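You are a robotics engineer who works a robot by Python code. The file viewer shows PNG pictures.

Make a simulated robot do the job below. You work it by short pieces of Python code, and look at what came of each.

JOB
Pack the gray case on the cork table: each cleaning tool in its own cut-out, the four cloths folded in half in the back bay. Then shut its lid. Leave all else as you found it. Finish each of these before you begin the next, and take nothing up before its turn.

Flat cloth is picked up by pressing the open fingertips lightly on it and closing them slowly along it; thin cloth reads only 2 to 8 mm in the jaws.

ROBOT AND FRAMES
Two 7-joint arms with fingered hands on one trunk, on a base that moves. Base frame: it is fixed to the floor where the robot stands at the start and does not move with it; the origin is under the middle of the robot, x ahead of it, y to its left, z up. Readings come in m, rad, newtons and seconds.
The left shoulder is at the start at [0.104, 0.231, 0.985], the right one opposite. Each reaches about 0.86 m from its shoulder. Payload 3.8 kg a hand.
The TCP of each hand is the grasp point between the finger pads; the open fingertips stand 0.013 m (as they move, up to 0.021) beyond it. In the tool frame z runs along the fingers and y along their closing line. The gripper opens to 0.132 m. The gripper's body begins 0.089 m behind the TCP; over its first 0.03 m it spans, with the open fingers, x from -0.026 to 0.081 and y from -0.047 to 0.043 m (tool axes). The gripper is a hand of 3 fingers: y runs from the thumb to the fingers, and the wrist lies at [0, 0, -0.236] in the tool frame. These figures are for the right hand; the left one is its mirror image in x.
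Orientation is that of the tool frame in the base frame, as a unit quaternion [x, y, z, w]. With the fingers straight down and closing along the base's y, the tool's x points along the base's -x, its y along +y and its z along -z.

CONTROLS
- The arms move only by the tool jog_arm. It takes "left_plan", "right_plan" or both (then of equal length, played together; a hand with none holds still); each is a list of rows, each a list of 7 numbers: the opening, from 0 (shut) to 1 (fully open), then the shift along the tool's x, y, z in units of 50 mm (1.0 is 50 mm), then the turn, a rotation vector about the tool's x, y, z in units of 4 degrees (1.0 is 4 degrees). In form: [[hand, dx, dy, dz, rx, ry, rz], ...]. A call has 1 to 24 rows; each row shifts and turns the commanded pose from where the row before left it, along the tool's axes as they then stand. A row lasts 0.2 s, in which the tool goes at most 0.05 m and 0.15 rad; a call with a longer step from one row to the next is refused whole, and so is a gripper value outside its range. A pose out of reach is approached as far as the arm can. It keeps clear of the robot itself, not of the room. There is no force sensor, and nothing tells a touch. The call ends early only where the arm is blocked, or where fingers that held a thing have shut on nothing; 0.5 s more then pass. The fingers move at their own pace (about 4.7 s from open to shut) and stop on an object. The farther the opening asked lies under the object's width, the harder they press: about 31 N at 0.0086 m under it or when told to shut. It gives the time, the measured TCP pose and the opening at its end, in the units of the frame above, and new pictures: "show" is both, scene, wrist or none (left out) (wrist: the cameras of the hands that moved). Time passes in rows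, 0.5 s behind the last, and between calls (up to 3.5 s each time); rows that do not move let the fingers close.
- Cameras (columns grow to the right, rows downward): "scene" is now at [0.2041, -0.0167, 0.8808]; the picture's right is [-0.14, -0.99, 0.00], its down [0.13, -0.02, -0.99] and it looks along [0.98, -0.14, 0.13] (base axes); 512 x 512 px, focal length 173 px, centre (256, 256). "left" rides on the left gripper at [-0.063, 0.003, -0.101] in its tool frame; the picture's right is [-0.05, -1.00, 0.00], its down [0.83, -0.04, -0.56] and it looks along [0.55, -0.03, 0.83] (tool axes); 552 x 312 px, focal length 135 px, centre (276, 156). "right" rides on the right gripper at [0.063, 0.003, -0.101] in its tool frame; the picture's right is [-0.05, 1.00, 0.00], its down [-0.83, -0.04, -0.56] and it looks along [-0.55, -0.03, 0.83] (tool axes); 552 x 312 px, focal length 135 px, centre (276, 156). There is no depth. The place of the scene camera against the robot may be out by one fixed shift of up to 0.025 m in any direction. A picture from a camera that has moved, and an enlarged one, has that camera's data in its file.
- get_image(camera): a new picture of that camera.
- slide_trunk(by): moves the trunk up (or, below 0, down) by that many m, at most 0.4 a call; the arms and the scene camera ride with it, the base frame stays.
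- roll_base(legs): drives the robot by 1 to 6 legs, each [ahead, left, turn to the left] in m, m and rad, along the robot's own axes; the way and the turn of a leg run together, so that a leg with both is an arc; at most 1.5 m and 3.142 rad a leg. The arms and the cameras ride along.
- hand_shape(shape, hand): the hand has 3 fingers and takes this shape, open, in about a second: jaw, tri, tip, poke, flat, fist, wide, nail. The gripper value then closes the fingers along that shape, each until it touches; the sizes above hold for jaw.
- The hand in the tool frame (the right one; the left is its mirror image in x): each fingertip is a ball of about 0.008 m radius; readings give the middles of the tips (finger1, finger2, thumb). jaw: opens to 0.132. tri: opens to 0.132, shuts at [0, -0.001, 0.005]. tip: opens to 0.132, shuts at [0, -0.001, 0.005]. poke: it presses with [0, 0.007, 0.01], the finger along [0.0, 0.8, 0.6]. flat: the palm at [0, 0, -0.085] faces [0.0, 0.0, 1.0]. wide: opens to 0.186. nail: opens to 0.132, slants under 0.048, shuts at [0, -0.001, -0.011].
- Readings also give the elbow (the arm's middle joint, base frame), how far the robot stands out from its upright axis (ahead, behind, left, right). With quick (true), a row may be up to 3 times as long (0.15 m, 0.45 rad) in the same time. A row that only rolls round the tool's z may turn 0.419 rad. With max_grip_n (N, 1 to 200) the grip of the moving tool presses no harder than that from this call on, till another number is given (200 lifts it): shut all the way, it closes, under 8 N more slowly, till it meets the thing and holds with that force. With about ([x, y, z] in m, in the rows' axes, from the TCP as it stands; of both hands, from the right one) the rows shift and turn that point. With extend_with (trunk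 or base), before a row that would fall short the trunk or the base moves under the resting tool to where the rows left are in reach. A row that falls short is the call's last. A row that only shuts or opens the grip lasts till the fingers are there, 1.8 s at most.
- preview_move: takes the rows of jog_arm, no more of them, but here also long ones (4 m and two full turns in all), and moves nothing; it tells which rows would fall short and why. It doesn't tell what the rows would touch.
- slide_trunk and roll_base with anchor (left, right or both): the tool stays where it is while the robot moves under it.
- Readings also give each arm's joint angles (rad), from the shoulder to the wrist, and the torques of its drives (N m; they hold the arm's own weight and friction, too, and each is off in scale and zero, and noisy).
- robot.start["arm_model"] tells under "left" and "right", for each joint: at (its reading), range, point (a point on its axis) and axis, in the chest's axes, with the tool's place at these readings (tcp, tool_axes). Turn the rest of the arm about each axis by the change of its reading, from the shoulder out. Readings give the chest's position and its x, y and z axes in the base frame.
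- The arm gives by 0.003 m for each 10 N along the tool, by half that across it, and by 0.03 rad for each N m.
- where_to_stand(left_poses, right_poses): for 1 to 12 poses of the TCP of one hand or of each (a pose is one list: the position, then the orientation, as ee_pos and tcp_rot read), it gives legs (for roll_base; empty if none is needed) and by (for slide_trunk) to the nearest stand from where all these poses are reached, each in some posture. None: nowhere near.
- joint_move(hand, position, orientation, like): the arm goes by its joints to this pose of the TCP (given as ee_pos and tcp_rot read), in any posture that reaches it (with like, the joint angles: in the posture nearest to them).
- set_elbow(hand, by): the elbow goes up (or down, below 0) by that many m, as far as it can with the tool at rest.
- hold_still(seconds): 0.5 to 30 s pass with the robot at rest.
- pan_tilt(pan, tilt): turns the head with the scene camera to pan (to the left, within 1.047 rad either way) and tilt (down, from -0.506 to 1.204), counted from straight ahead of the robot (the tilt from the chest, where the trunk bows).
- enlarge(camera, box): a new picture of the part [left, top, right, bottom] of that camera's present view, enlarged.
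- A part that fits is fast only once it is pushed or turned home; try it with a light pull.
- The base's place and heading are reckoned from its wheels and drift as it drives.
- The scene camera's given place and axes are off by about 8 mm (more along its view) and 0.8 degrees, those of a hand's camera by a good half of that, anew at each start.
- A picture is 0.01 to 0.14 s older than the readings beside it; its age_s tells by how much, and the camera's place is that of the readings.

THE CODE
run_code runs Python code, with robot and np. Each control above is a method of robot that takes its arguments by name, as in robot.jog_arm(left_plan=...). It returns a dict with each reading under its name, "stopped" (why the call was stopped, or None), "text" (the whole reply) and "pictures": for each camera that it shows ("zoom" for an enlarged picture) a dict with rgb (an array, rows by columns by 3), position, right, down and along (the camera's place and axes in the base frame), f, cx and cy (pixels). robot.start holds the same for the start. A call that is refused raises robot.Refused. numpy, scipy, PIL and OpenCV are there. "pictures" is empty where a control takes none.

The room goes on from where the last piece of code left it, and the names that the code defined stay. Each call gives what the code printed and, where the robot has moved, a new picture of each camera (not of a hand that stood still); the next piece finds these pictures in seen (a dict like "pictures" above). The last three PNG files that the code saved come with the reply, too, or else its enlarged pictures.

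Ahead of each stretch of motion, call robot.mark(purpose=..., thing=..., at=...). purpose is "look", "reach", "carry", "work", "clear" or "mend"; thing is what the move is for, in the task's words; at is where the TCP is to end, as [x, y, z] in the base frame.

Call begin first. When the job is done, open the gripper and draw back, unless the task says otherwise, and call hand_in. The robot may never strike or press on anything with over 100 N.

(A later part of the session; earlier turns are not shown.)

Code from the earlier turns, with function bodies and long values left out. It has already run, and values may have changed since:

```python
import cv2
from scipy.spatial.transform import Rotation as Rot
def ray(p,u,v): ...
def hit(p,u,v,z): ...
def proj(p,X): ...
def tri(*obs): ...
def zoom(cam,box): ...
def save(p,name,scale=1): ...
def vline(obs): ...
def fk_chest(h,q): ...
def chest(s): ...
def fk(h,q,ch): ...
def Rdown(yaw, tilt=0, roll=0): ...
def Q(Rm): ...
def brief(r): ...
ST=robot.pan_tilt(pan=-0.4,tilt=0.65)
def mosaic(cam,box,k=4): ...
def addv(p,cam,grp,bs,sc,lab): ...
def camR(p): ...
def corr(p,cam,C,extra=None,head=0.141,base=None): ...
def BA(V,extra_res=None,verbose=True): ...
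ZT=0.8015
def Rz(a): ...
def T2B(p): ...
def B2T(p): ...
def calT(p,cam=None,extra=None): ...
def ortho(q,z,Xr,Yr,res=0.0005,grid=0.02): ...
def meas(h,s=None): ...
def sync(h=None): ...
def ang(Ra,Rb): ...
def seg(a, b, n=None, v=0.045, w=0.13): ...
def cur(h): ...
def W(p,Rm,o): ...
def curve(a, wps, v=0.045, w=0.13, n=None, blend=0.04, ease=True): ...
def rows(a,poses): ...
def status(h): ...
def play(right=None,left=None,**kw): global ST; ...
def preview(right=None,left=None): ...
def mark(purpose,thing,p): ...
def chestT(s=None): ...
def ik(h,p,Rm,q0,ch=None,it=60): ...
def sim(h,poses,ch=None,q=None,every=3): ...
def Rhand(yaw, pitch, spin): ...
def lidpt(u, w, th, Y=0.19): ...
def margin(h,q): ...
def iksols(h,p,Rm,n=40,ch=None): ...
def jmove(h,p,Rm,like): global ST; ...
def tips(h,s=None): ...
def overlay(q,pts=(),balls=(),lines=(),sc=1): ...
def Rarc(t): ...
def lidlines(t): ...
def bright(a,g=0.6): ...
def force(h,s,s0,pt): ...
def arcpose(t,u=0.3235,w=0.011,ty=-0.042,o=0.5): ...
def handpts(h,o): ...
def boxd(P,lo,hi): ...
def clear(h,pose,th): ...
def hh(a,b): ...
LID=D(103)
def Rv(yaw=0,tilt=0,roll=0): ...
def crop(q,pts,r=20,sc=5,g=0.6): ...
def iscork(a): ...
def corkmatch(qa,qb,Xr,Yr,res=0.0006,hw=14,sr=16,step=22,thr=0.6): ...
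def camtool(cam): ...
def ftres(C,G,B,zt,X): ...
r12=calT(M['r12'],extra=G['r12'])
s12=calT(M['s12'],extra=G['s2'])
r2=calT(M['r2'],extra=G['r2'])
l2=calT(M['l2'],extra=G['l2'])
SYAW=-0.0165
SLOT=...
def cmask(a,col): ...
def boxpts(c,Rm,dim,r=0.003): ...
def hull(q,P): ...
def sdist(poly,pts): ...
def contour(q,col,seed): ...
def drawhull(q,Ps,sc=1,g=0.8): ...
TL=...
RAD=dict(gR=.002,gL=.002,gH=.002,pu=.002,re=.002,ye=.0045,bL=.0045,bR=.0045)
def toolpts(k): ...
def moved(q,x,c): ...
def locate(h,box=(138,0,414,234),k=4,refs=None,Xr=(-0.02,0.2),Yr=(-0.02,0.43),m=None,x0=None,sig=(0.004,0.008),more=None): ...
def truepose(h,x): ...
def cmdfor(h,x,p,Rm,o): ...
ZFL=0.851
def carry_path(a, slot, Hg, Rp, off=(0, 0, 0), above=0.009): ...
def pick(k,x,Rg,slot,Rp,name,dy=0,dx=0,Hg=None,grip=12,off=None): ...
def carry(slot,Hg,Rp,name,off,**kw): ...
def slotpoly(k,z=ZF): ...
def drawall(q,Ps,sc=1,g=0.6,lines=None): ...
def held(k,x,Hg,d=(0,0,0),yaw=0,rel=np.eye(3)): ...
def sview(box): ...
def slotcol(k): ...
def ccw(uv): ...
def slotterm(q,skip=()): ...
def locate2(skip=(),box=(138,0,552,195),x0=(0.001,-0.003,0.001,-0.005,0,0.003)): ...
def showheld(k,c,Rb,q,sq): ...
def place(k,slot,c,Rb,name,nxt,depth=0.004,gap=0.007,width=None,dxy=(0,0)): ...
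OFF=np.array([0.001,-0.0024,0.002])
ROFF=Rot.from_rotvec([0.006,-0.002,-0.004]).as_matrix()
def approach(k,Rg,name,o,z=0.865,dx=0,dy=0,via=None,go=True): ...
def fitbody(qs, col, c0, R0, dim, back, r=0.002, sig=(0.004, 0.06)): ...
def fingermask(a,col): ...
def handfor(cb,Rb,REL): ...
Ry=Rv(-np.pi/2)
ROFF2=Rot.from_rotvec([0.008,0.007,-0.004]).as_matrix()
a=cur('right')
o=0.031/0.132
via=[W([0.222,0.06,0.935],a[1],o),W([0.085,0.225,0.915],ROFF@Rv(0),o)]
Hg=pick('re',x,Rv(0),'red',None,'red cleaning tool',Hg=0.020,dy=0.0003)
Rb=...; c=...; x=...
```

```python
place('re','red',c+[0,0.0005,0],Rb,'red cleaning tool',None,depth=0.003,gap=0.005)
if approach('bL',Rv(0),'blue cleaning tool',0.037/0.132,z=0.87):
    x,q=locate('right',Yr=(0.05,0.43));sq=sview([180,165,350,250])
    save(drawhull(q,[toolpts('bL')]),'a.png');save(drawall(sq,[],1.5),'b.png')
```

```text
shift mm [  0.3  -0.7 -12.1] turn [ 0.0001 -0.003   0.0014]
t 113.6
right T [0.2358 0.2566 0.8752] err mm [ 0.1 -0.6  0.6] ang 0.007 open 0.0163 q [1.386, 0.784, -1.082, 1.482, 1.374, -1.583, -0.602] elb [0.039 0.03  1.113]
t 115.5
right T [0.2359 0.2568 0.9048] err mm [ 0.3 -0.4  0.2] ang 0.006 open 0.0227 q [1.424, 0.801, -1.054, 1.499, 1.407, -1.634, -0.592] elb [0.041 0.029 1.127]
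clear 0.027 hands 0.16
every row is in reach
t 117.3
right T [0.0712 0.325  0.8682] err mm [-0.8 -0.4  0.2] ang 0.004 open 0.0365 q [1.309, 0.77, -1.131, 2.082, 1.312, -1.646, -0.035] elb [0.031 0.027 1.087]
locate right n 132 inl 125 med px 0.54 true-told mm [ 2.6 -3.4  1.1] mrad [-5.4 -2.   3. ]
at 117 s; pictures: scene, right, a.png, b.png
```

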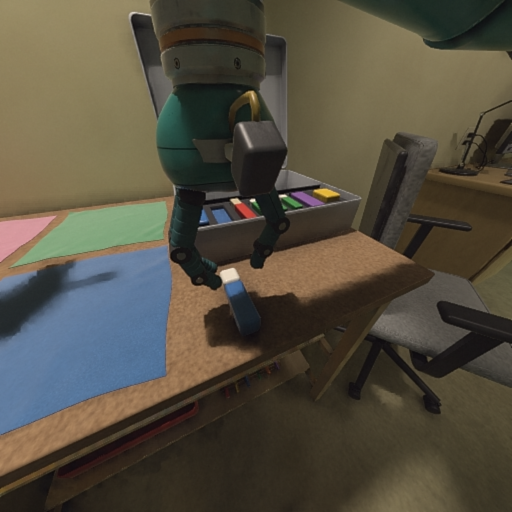

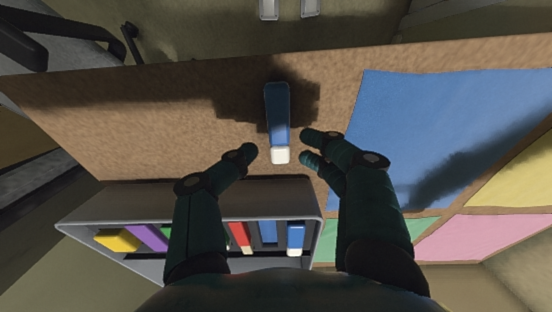

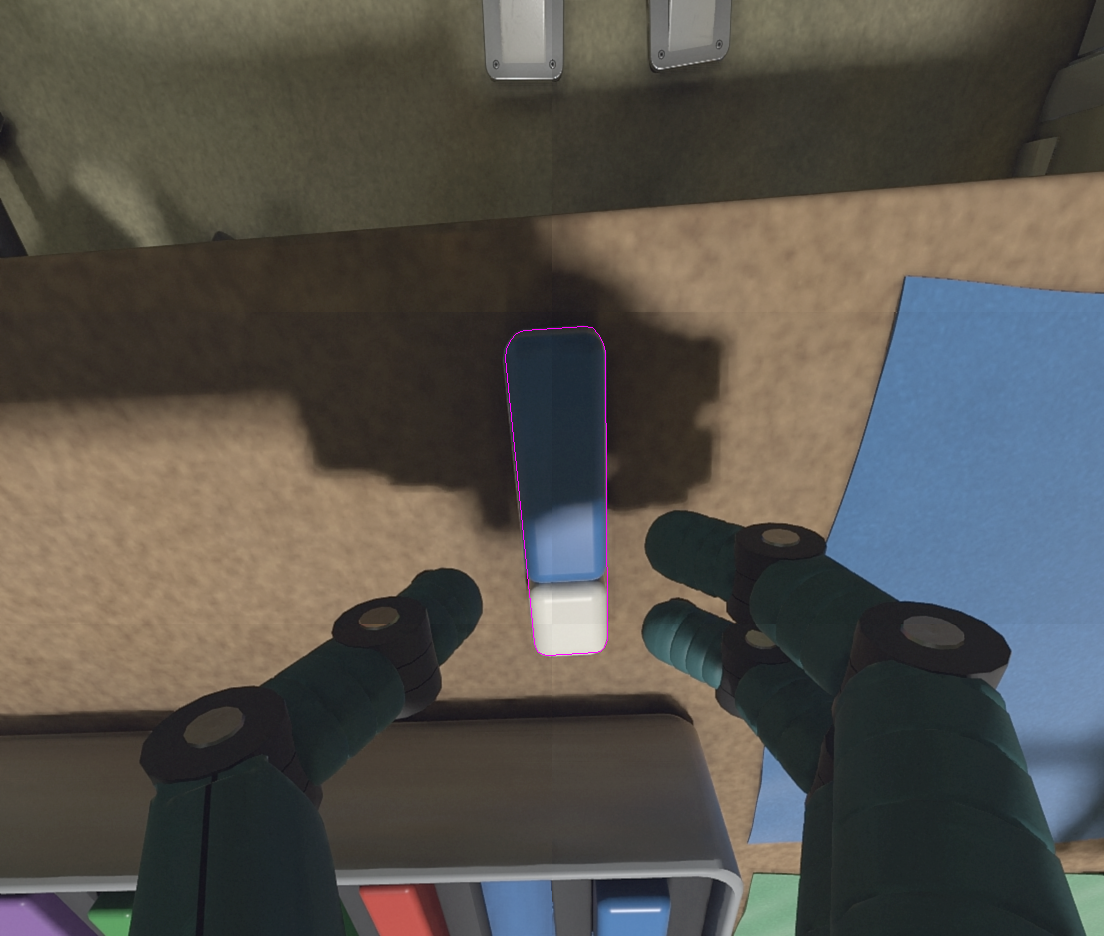

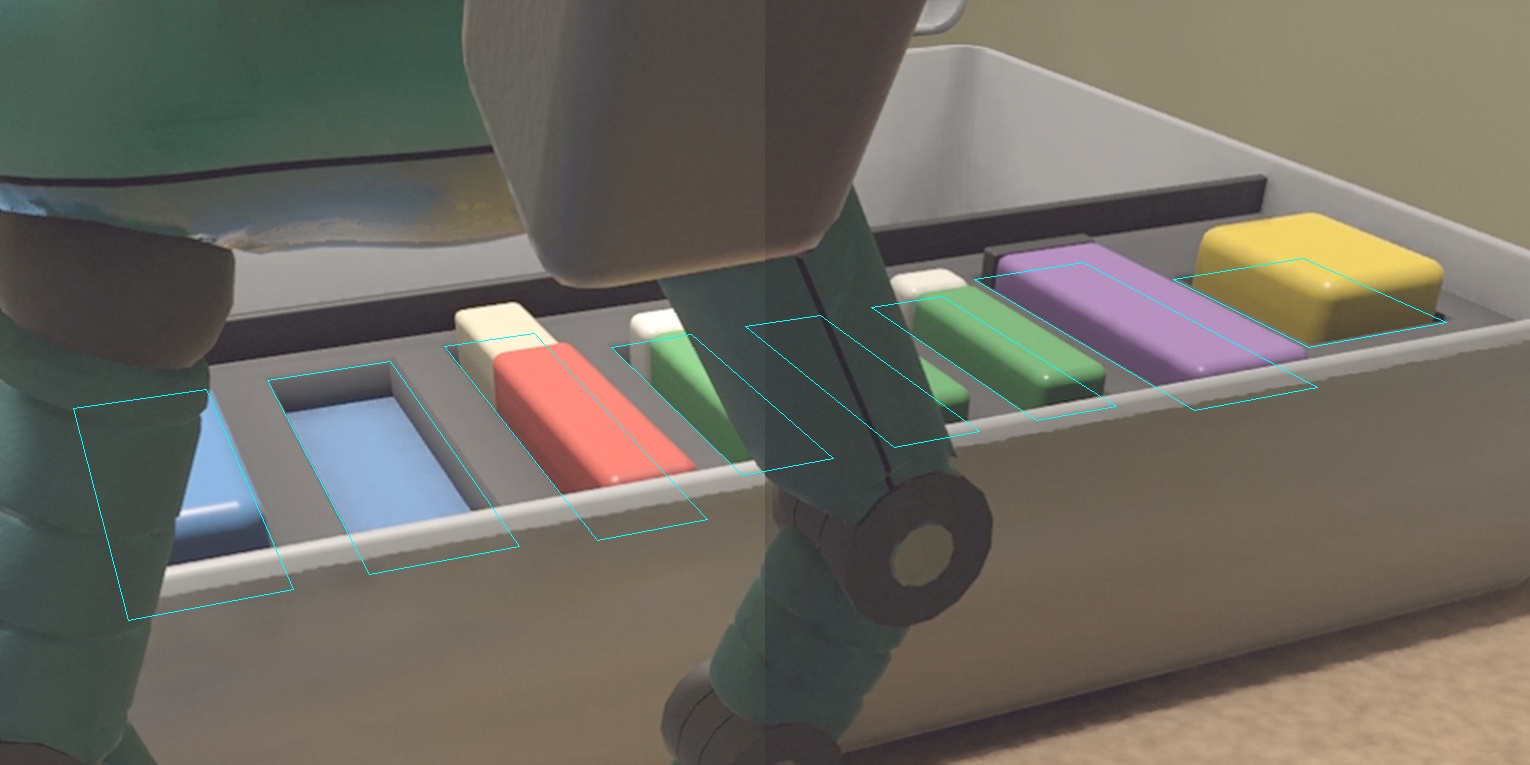

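```python
Hg=pick('bL',x,Rv(0),'blue2',None,'blue cleaning tool',Hg=0.024,dy=-0.0003)
if ST['right_opening']>0.015:
    carry('blue2',Hg,ROFF@Rv(SYAW),'blue cleaning tool',OFF+[0.001,-0.0013,0])
    x,q=locate2(skip=['blue2'],box=(50,0,464,195),x0=(0.002,-0.0037,0.0018,-0.005,0,0.002));sq=sview([180,165,265,250])
    c,Rb=held('bL',x,Hg);showheld('bL',c,Rb,q,sq)
```

```text
t 119.9
right T [0.0714 0.3262 0.8243] err mm [ 0.2 -0.3  0.1] ang 0.004 open 0.0214 q [1.244, 0.742, -1.19, 2.035, 1.213, -1.587, -0.065] elb [0.024 0.029 1.064]
grip 0.0214 [[0.0121, 0.018, 0.0051], [-0.0116, 0.0176, 0.0056], [0.0002, -0.0198, 0.0043]]
t 122.1
right T [0.2356 0.299  0.8915] err mm [ 0.1 -0.3  0.8] ang 0.004 open 0.0214 q [1.449, 0.695, -1.091, 1.443, 1.384, -1.614, -0.541] elb [0.053 0.061 1.119]
locate right n 137 inl 116 med px 0.97 true-told mm [ 2.5 -3.7  1.1] mrad [-4.4  5.8  2.2]
no slot edges
tool centre [0.2381 0.2953 0.8808] rpy [ 0.0016  0.0073 -0.0183] bottom over foam 0.0089
at 122 s; pictures: scene, right, a.png, b.png
```

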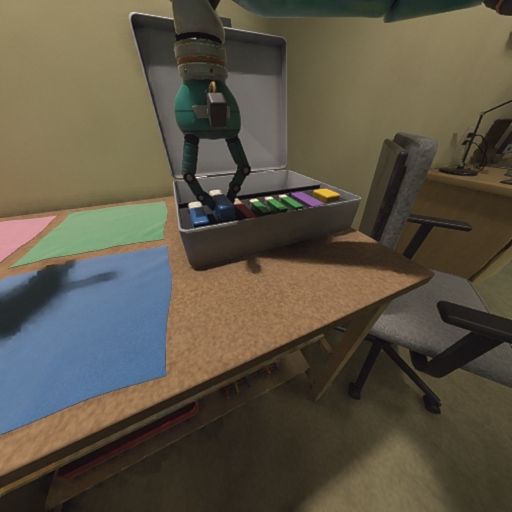

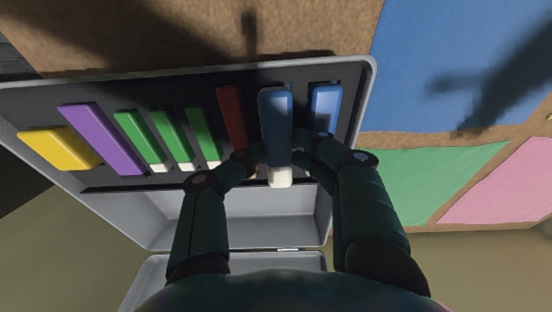

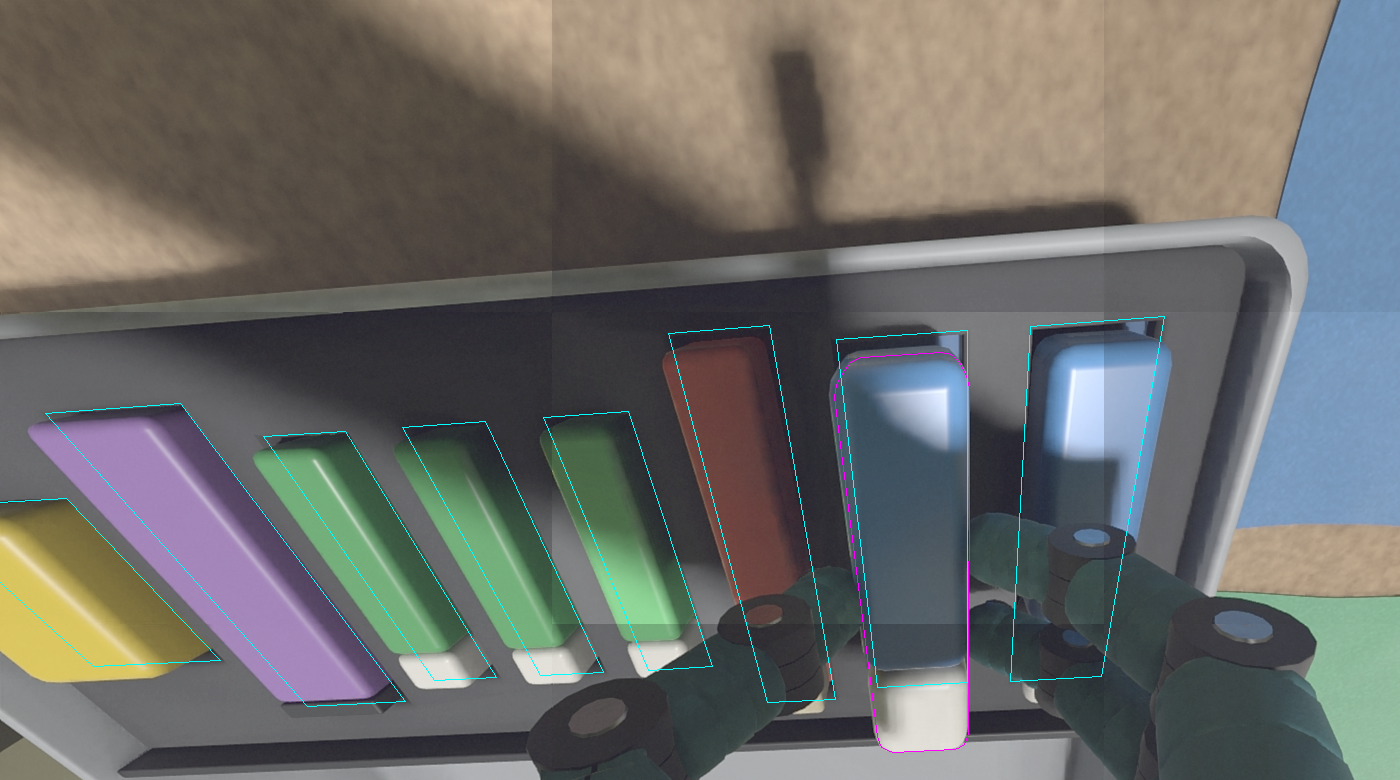

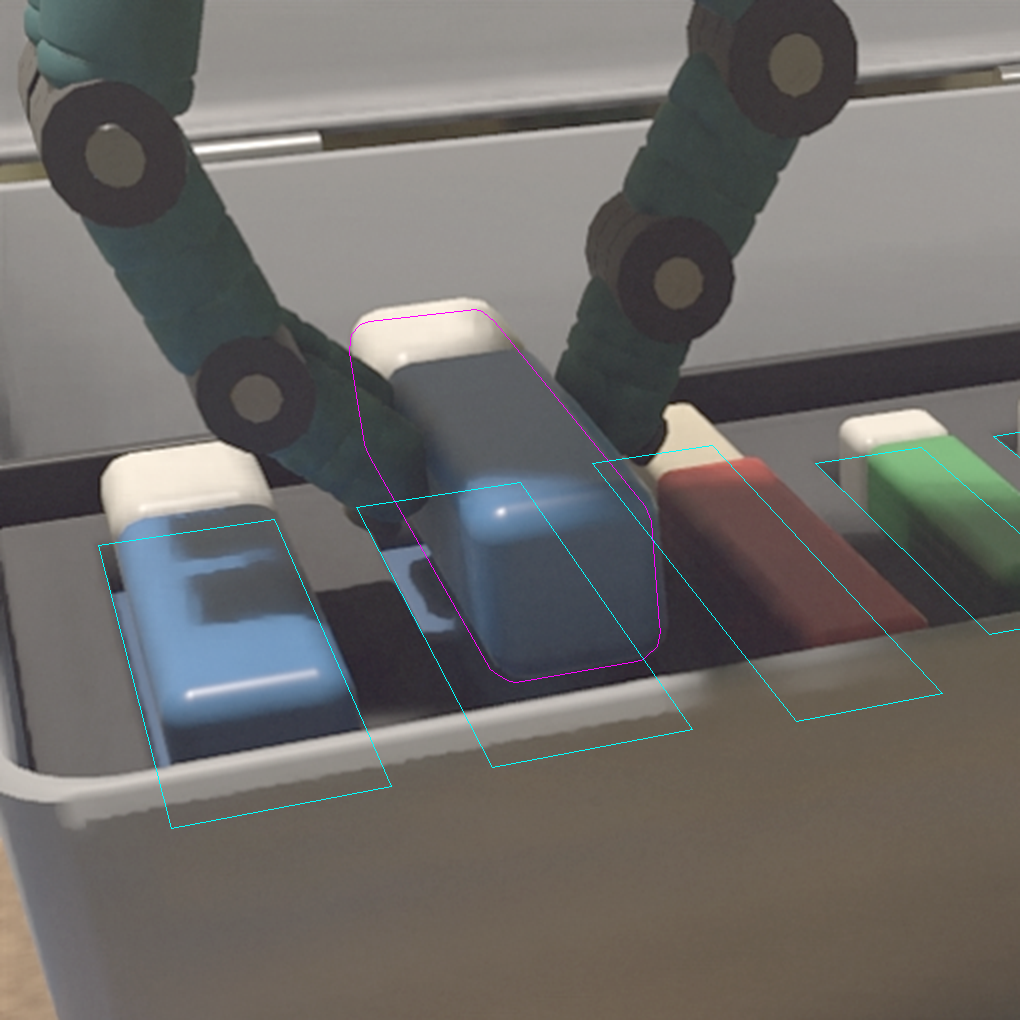

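```python
place('bL','blue2',c+[-0.0009,-0.0005,0.0012],Rz(-0.0183),'blue cleaning tool',None,depth=0.002,gap=0.005)
def outline(qs,col,Xr,Yr,z=ZT+0.001):
    m=None
    for q in qs:
        a=ortho(q,z,Xr,Yr,0.001,0)
        if col=='pink':
            h=cv2.cvtColor(a,cv2.COLOR_RGB2HSV).astype(int);k=(h[...,0]*2>300)&(h[...,1]>40)
        else: k=cmask(a,col)
        m=k if m is None else m|k
    return m
l13=calT(mosaic('left',[69,0,483,234],4))
a=ortho(l2,ZT+0.001,(-0.01,0.6),(0.37,0.98),0.0007,0.02);b=ortho(r2,ZT+0.001,(-0.01,0.6),(0.37,0.98),0.0007,0.02)
save(np.hstack([a,b]),'a.png')
save(bright(ortho(r12,0.876,(0.27,0.52),(-0.02,0.40),0.0005,0.02),0.8),'b.png')
for nm,(a_,b_) in dict(DivR=((964,210),(290,561))).items(): print(nm,tri((s12,*a_),(r12,*b_)))
print('floor back edge',[hit(r12,560,706,z) for z in (0.804,0.808,0.812)],'rim back',hit(r12,560,770,0.876))
```

```text
shift mm [  0.3   0.8 -12.1] turn [0.     0.     0.0018]
t 123.3
right T [0.236  0.2997 0.8782] err mm [ 0.2 -0.4 -0.4] ang 0.005 open 0.0214 q [1.431, 0.686, -1.1, 1.433, 1.367, -1.593, -0.545] elb [0.052 0.063 1.113]
t 125.2
right T [0.2352 0.3    0.9098] err mm [-0.7 -0.1  1.2] ang 0.004 open 0.0294 q [1.471, 0.703, -1.07, 1.454, 1.401, -1.646, -0.532] elb [0.054 0.061 1.127]
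DivR (array([0.2978, 0.0115, 0.8706]), [0.0006518701255642501, 0.0006518701255641093])
floor back edge [array([0.4732, 0.1523, 0.804 ]), array([0.4696, 0.1525, 0.808 ]), array([0.4659, 0.1527, 0.812 ])] rim back [0.4681 0.1526 0.876 ]
at 125 s; pictures: scene, right, a.png, b.png
```

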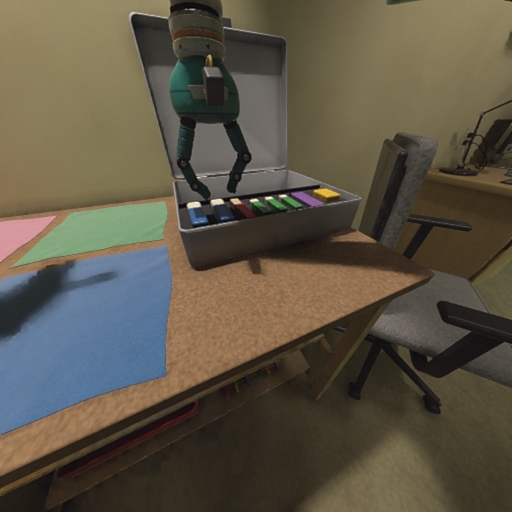

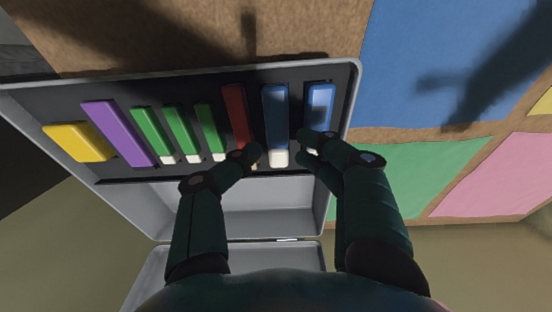

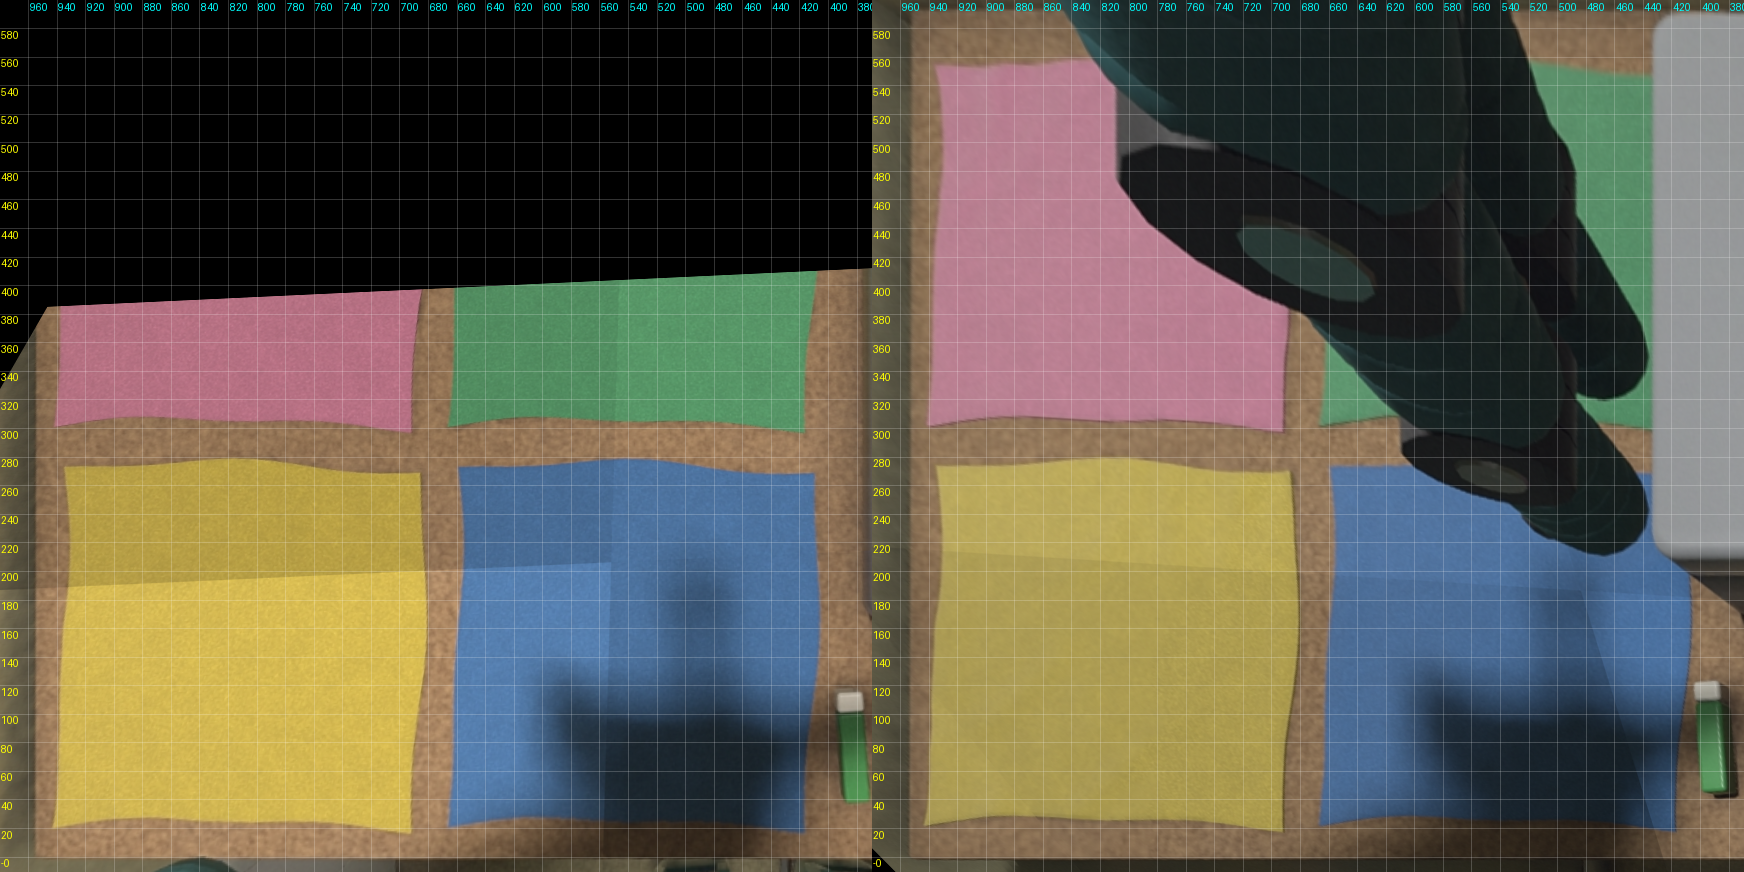

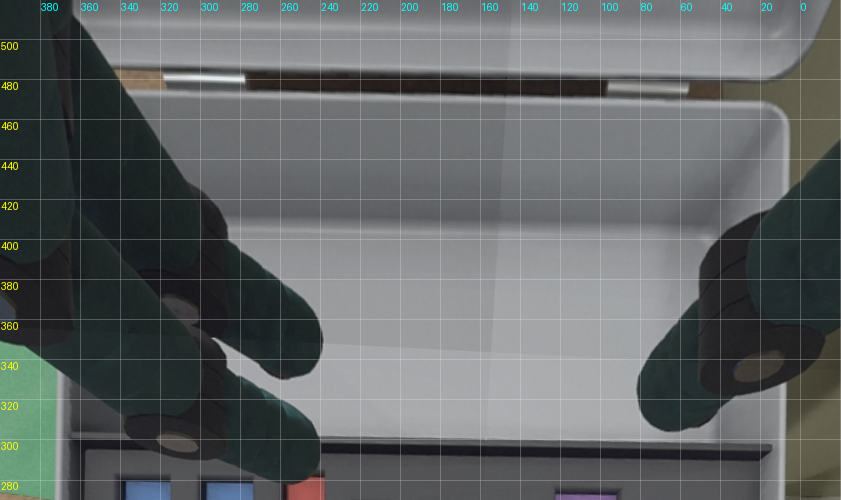

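```python
Rc=Rv(-np.pi/2);OC=0.036/0.132
gR=W(np.array([0.146,0.436,0.855])-[0.003,-0.004,0.001],ROFF2@Rc,OC);gL=W([0.150,0.630,0.855],Rc,OC)
pr=curve(cur('right'),[W([0.215,0.33,0.945],Rv(-0.3),OC),W([0.15,0.425,0.92],Rv(-1.3),OC),gR],blend=0.06)
pl=curve(cur('left'),[W([0.18,0.63,0.95],Rc,OC),gL],n=len(pr),blend=0.08)
print(len(pr),min(clear('right',x_,LID)[0] for x_ in pr),[hh(a,b) for a,b in zip(pl,pr)])
sim('right',pr,every=5);sim('left',pl,every=3);r=preview(right=pr,left=pl)
```

```text
13 0.028 [0.133, 0.134, 0.136, 0.131, 0.126, 0.112, 0.097, 0.081, 0.066, 0.053, 0.04, 0.028, 0.023]
0 [0.231 0.307 0.917] e 0.0000 [ 1.5   0.71 -1.1   1.47  1.43 -1.64 -0.44] elb [0.06 0.06 1.14] wr [0.23 0.31 1.15]
5 [0.187 0.371 0.934] e 0.0000 [ 1.65  0.64 -1.24  1.57  1.54 -1.57  0.42] elb [0.07 0.1  1.17] wr [0.19 0.37 1.17]
10 [0.148 0.429 0.901] e 0.0000 [ 1.7   0.51 -1.37  1.59  1.55 -1.46  1.23] elb [0.08 0.14 1.17] wr [0.15 0.43 1.14]
12 [0.143 0.44  0.854] e 0.0000 [ 1.65  0.46 -1.43  1.54  1.49 -1.38  1.43] elb [0.07 0.15 1.15] wr [0.14 0.44 1.09]
0 [0.235 0.575 1.015] e 0.0000 [ 2.2   0.96 -2.    1.52  2.13 -1.23  0.78] elb [0.01 0.76 1.34] wr [0.24 0.57 1.25]
3 [0.207 0.603 0.982] e 0.0000 [ 2.09  1.09 -1.9   1.69  1.97 -1.22  0.87] elb [0.   0.8  1.31] wr [0.21 0.6  1.22]
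6 [0.181 0.625 0.944] e 0.0000 [ 1.98  1.18 -1.85  1.82  1.84 -1.18  0.93] elb [-0.01  0.83  1.29] wr [0.18 0.63 1.18]
9 [0.163 0.63  0.896] e 0.0000 [ 1.85  1.19 -1.82  1.89  1.72 -1.13  1.01] elb [-0.01  0.84  1.26] wr [0.16 0.63 1.13]
12 [0.15  0.63  0.855] e 0.0000 [ 1.73  1.17 -1.79  1.91  1.61 -1.09  1.07] elb [-0.    0.85  1.23] wr [0.15 0.63 1.09]
every row is in reach
left fingertips at the last pose, as now bent (base frame): [[0.722, 0.182, 0.851], [0.718, 0.206, 0.851], [0.638, 0.182, 0.852]]
right fingertips at the last pose, as now bent (base frame): [[0.721, 0.014, 0.85], [0.724, -0.01, 0.85], [0.675, -0.005, 0.851]]
at 125 s; pictures: scene
```

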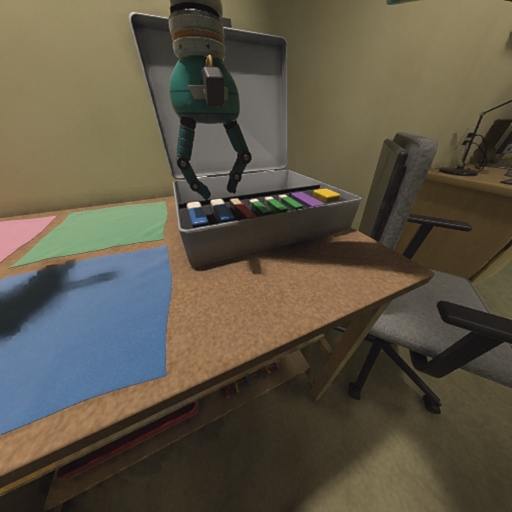

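```python
mark('reach','blue cloth',gR[0]);play(right=pr,left=pl);print(ST['stands out'])
sq=sview([180,165,350,250])
def seated(k,t):
    s=SLOT[k];v=TL[t];return boxpts(np.array([s[0],s[1],ZFL+v[5]/2]),Rz(SYAW),v[3:6],RAD[t])
SEAT=dict(blue1='bR',blue2='bL',red='re',green1='gL',green2='gH',green3='gR',purple='pu',yellow='ye')
save(drawall(sq,[seated(k,t) for k,t in SEAT.items()],1.5,lines=[]),'a.png')
REFL=[l2,r2]
xr,qr=locate('right',box=(69,0,483,234),x0=(0.003,-0.004,0.001,-0.006,-0.01,0.003),Xr=(-0.02,0.32),Yr=(0.1,0.7),refs=[r2,s12,l2])
xl,ql=locate('left',box=(69,0,483,234),Xr=(-0.02,0.32),Yr=(0.38,0.97),refs=[l2,r2])
save(np.hstack([ortho(qr,ZT+0.001,(-0.02,0.32),(0.3,0.7),0.0005),ortho(ql,ZT+0.001,(-0.02,0.32),(0.4,0.8),0.0005)]),'b.png')
```

```text
t 128.3
right T [0.1426 0.44   0.8552] err mm [-0.4  0.   1.2] ang 0.004 open 0.0352 q [1.395, 0.375, -1.098, 1.545, 1.22, -1.674, 1.374] elb [0.056 0.153 1.068]
left T [0.1501 0.6301 0.856 ] err mm [0.1 0.1 1. ] ang 0.003 open 0.0352 q [1.998, 1.091, -2.154, 1.906, 1.752, -0.864, 1.04] elb [0.009 0.813 1.282]
[0.5, 0.28, 0.49, 0.32]
locate right n 283 inl 269 med px 0.54 true-told mm [ 2.5 -3.6  1.9] mrad [ -4.6 -12.6   2.6]
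locate left n 108 inl 83 med px 0.66 true-told mm [-3.8  1.8 -0.8] mrad [-3.9 11.5 -2.5]
at 128 s; pictures: scene, right, left, a.png, b.png
```

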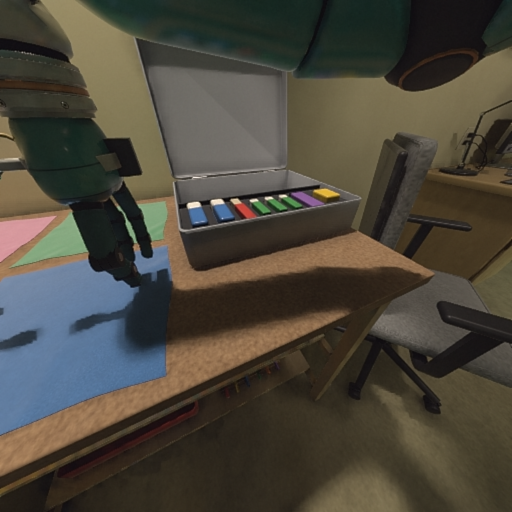

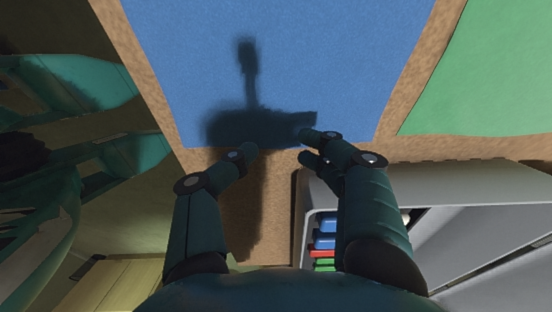

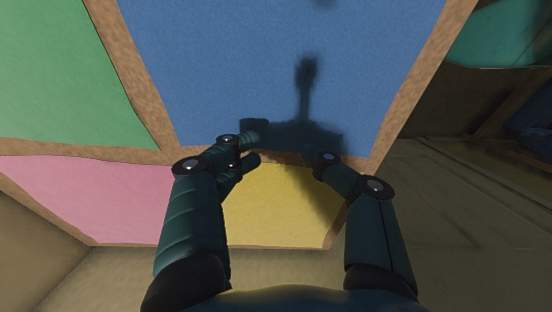

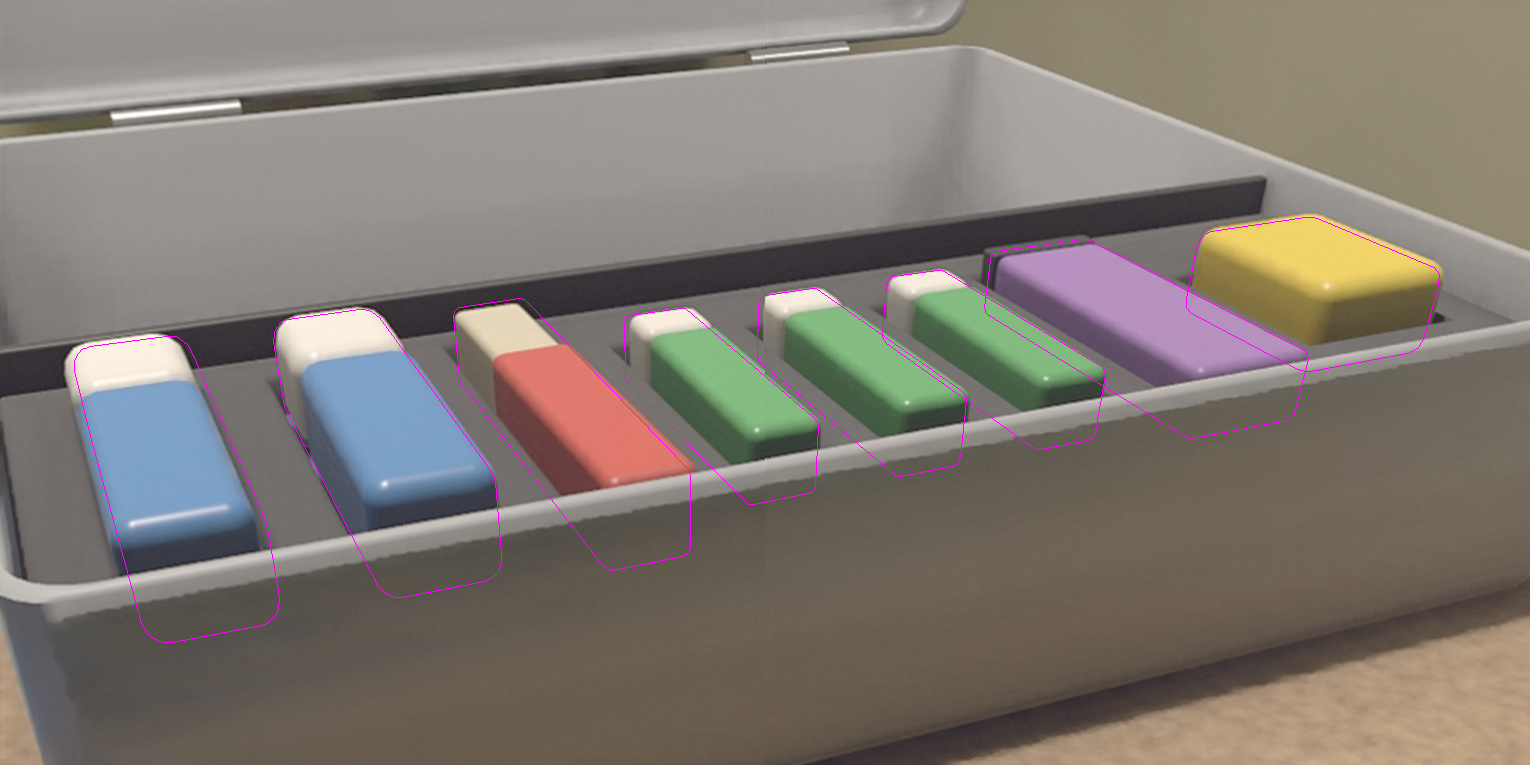

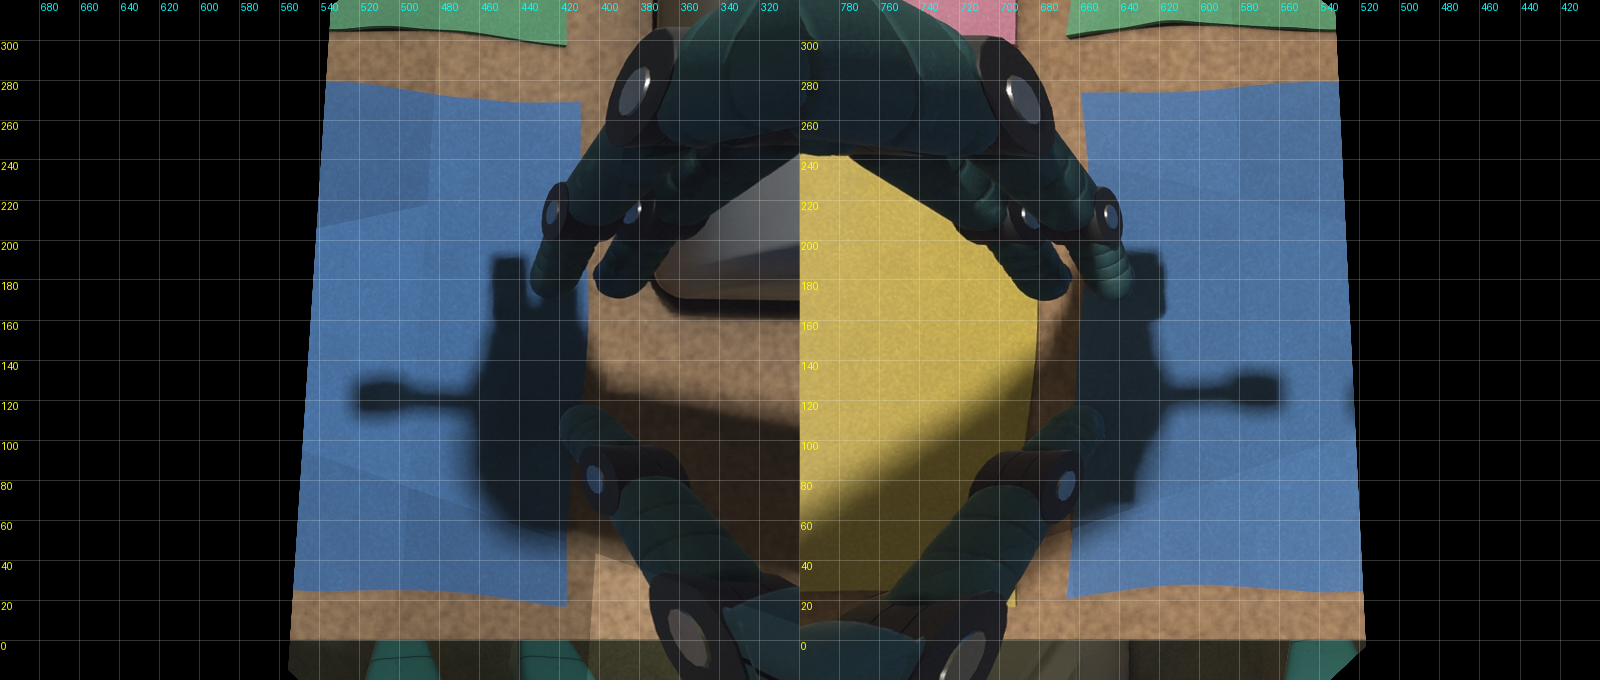

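```python
ST_pre=ST
gR=cmdfor('right',xr,[0.146,0.436,0.8135],Rc,OC);gL=cmdfor('left',xl,[0.150,0.630,0.8135],Rc,OC)
def down(h,g,n=5): 
    a=cur(h);d=a[0][2]-g[0][2]
    return [W([g[0][0],g[0][1],g[0][2]+d*f],g[1],g[2]) for f in (0.7,0.35,0.13,0.04,0)]
mark('reach','blue cloth',gR[0]);play(right=down('right',gR),left=down('left',gL))
for h,x_ in(('right',xr),('left',xl)): print(h,force(h,ST,ST_pre,meas(h)[0]),tips(h)+x_[:3])
def wr(h,box=(184,104,368,208),k=6): return mosaic(h,box,k)['rgb']
save(bright(np.vstack([wr('right'),wr('left')]),0.7),'a.png')
save(bright(mosaic('scene',[64,230,192,358],6)['rgb'],0.7),'b.png')
```

```text
t 129.5
right T [0.1438 0.4399 0.8135] err mm [-0.2  0.3  3.1] ang 0.007 open 0.0355 q [1.34, 0.347, -1.14, 1.478, 1.168, -1.611, 1.33] elb [0.048 0.156 1.049]
left T [0.1543 0.6281 0.8166] err mm [0.6 0.1 3.3] ang 0.003 open 0.0358 q [1.906, 1.03, -2.155, 1.848, 1.688, -0.799, 1.073] elb [0.022 0.804 1.256]
right [-0.9067  1.5999 -6.9051] [[0.1724 0.4481 0.8104]
 [0.1728 0.4252 0.8104]
 [0.1195 0.4364 0.8113]]
left [ 0.8267 -2.4145 -9.0182] [[0.1768 0.6181 0.811 ]
 [0.1771 0.6418 0.8118]
 [0.1237 0.6297 0.8117]]
at 130 s; pictures: scene, right, left, a.png, b.png
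```

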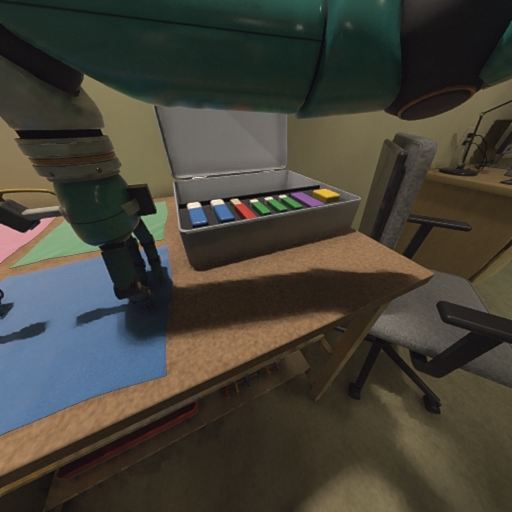

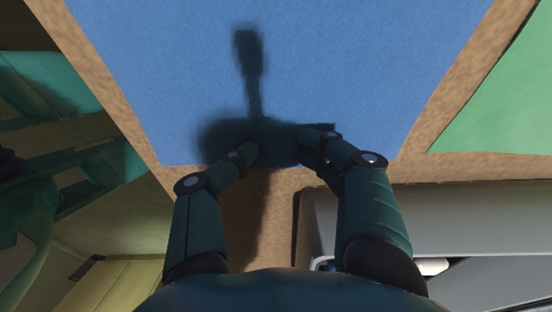

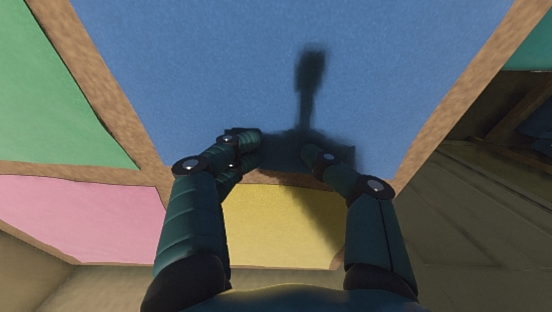

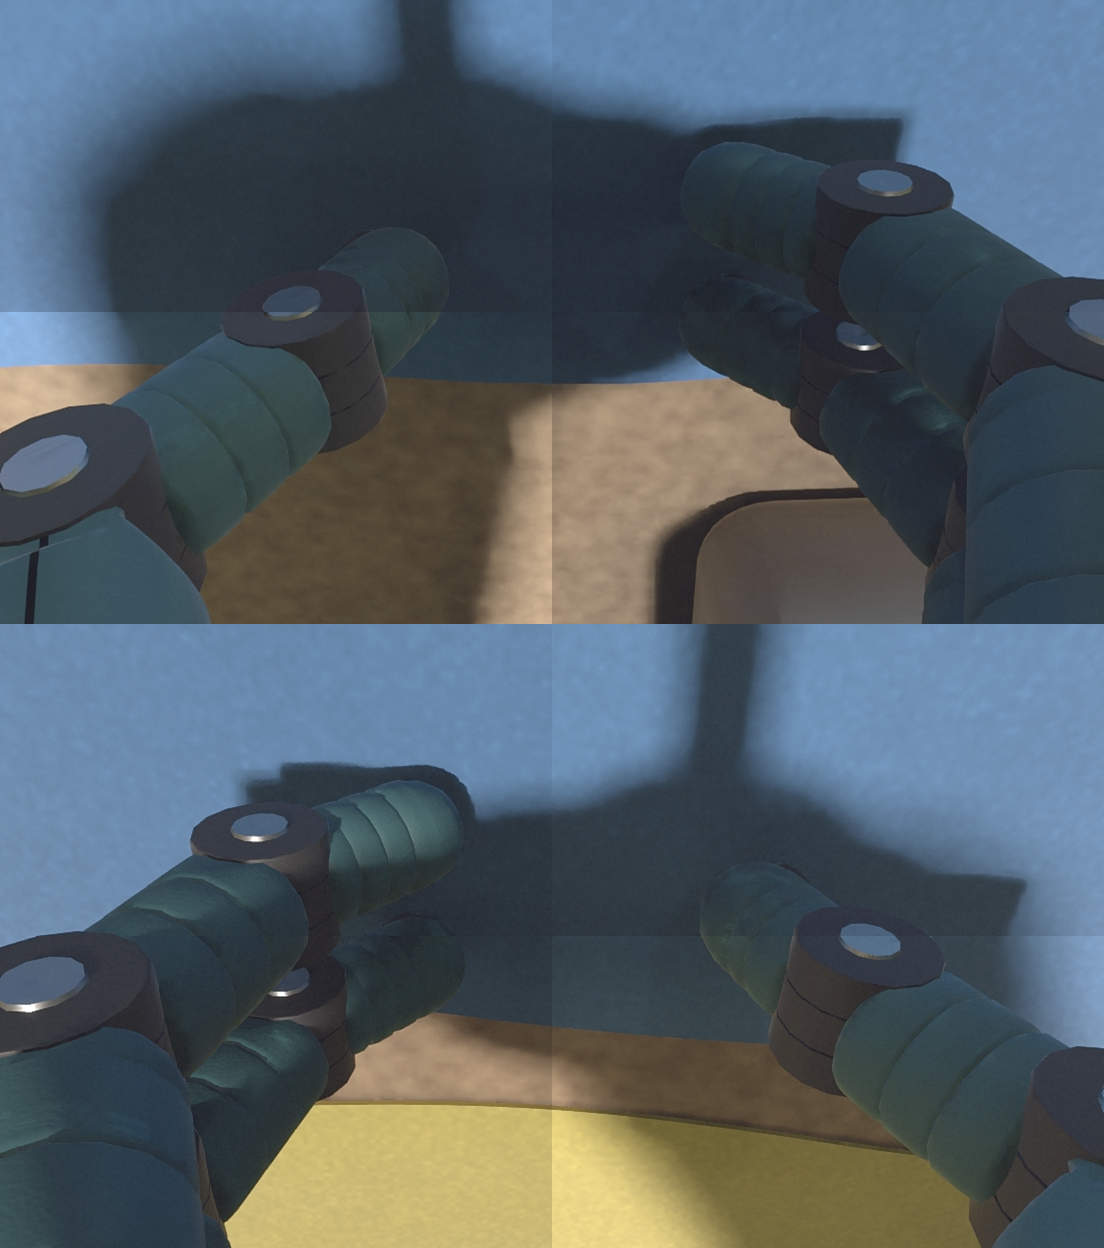

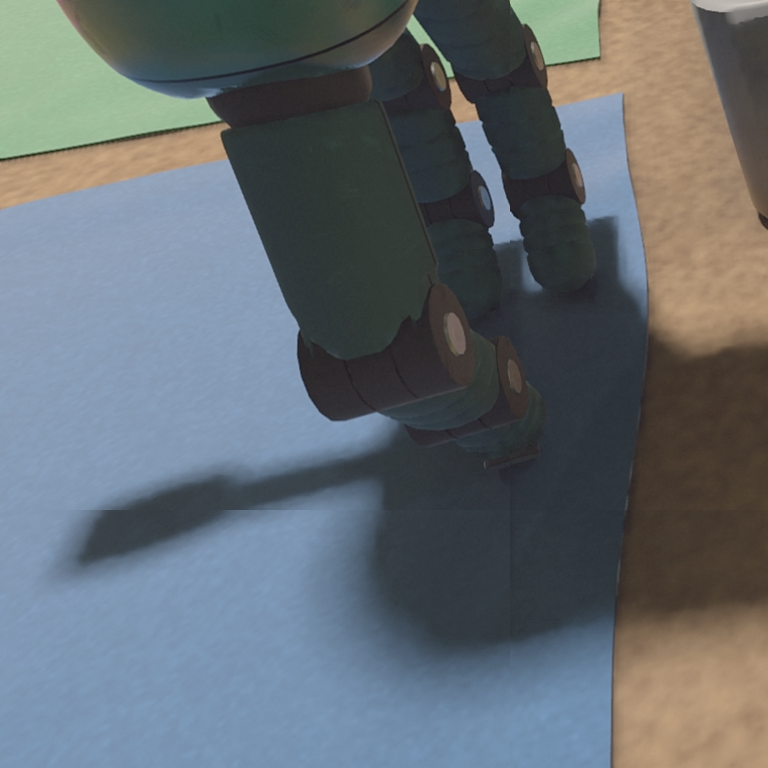

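```python
def closing(h): 
    a=cur(h);return [W(a[0],a[1],o/0.132) for o in (0.028,0.020,0.013,0,0)]
mark('work','blue cloth',gR[0]);play(right=closing('right'),left=closing('left'),max_grip_n=200)
print(ST['right_fingertips'],ST['left_fingertips'])
save(bright(np.vstack([wr('right'),wr('left')]),0.7),'a.png')
save(bright(mosaic('scene',[0,220,200,440],4)['rgb'],0.7),'b.png')
```

```text
t 131.7
right T [0.1437 0.4397 0.8124] err mm [-0.2  0.   2. ] ang 0.005 open 0.0051 q [1.34, 0.347, -1.14, 1.478, 1.168, -1.611, 1.33] elb [0.049 0.156 1.048]
left T [0.1544 0.6279 0.8144] err mm [ 0.7 -0.2  1.1] ang 0.004 open 0.008 q [1.904, 1.028, -2.157, 1.85, 1.682, -0.796, 1.077] elb [0.022 0.803 1.255]
[[0.0121, 0.0019, 0.0019], [-0.012, 0.0054, 0.0022], [0.0007, 0.0007, -0.0027]] [[-0.012, 0.0059, 0.0033], [0.0124, 0.0068, 0.002], [0.0003, -0.0032, -0.0004]]
at 132 s; pictures: scene, right, left, a.png, b.png
```

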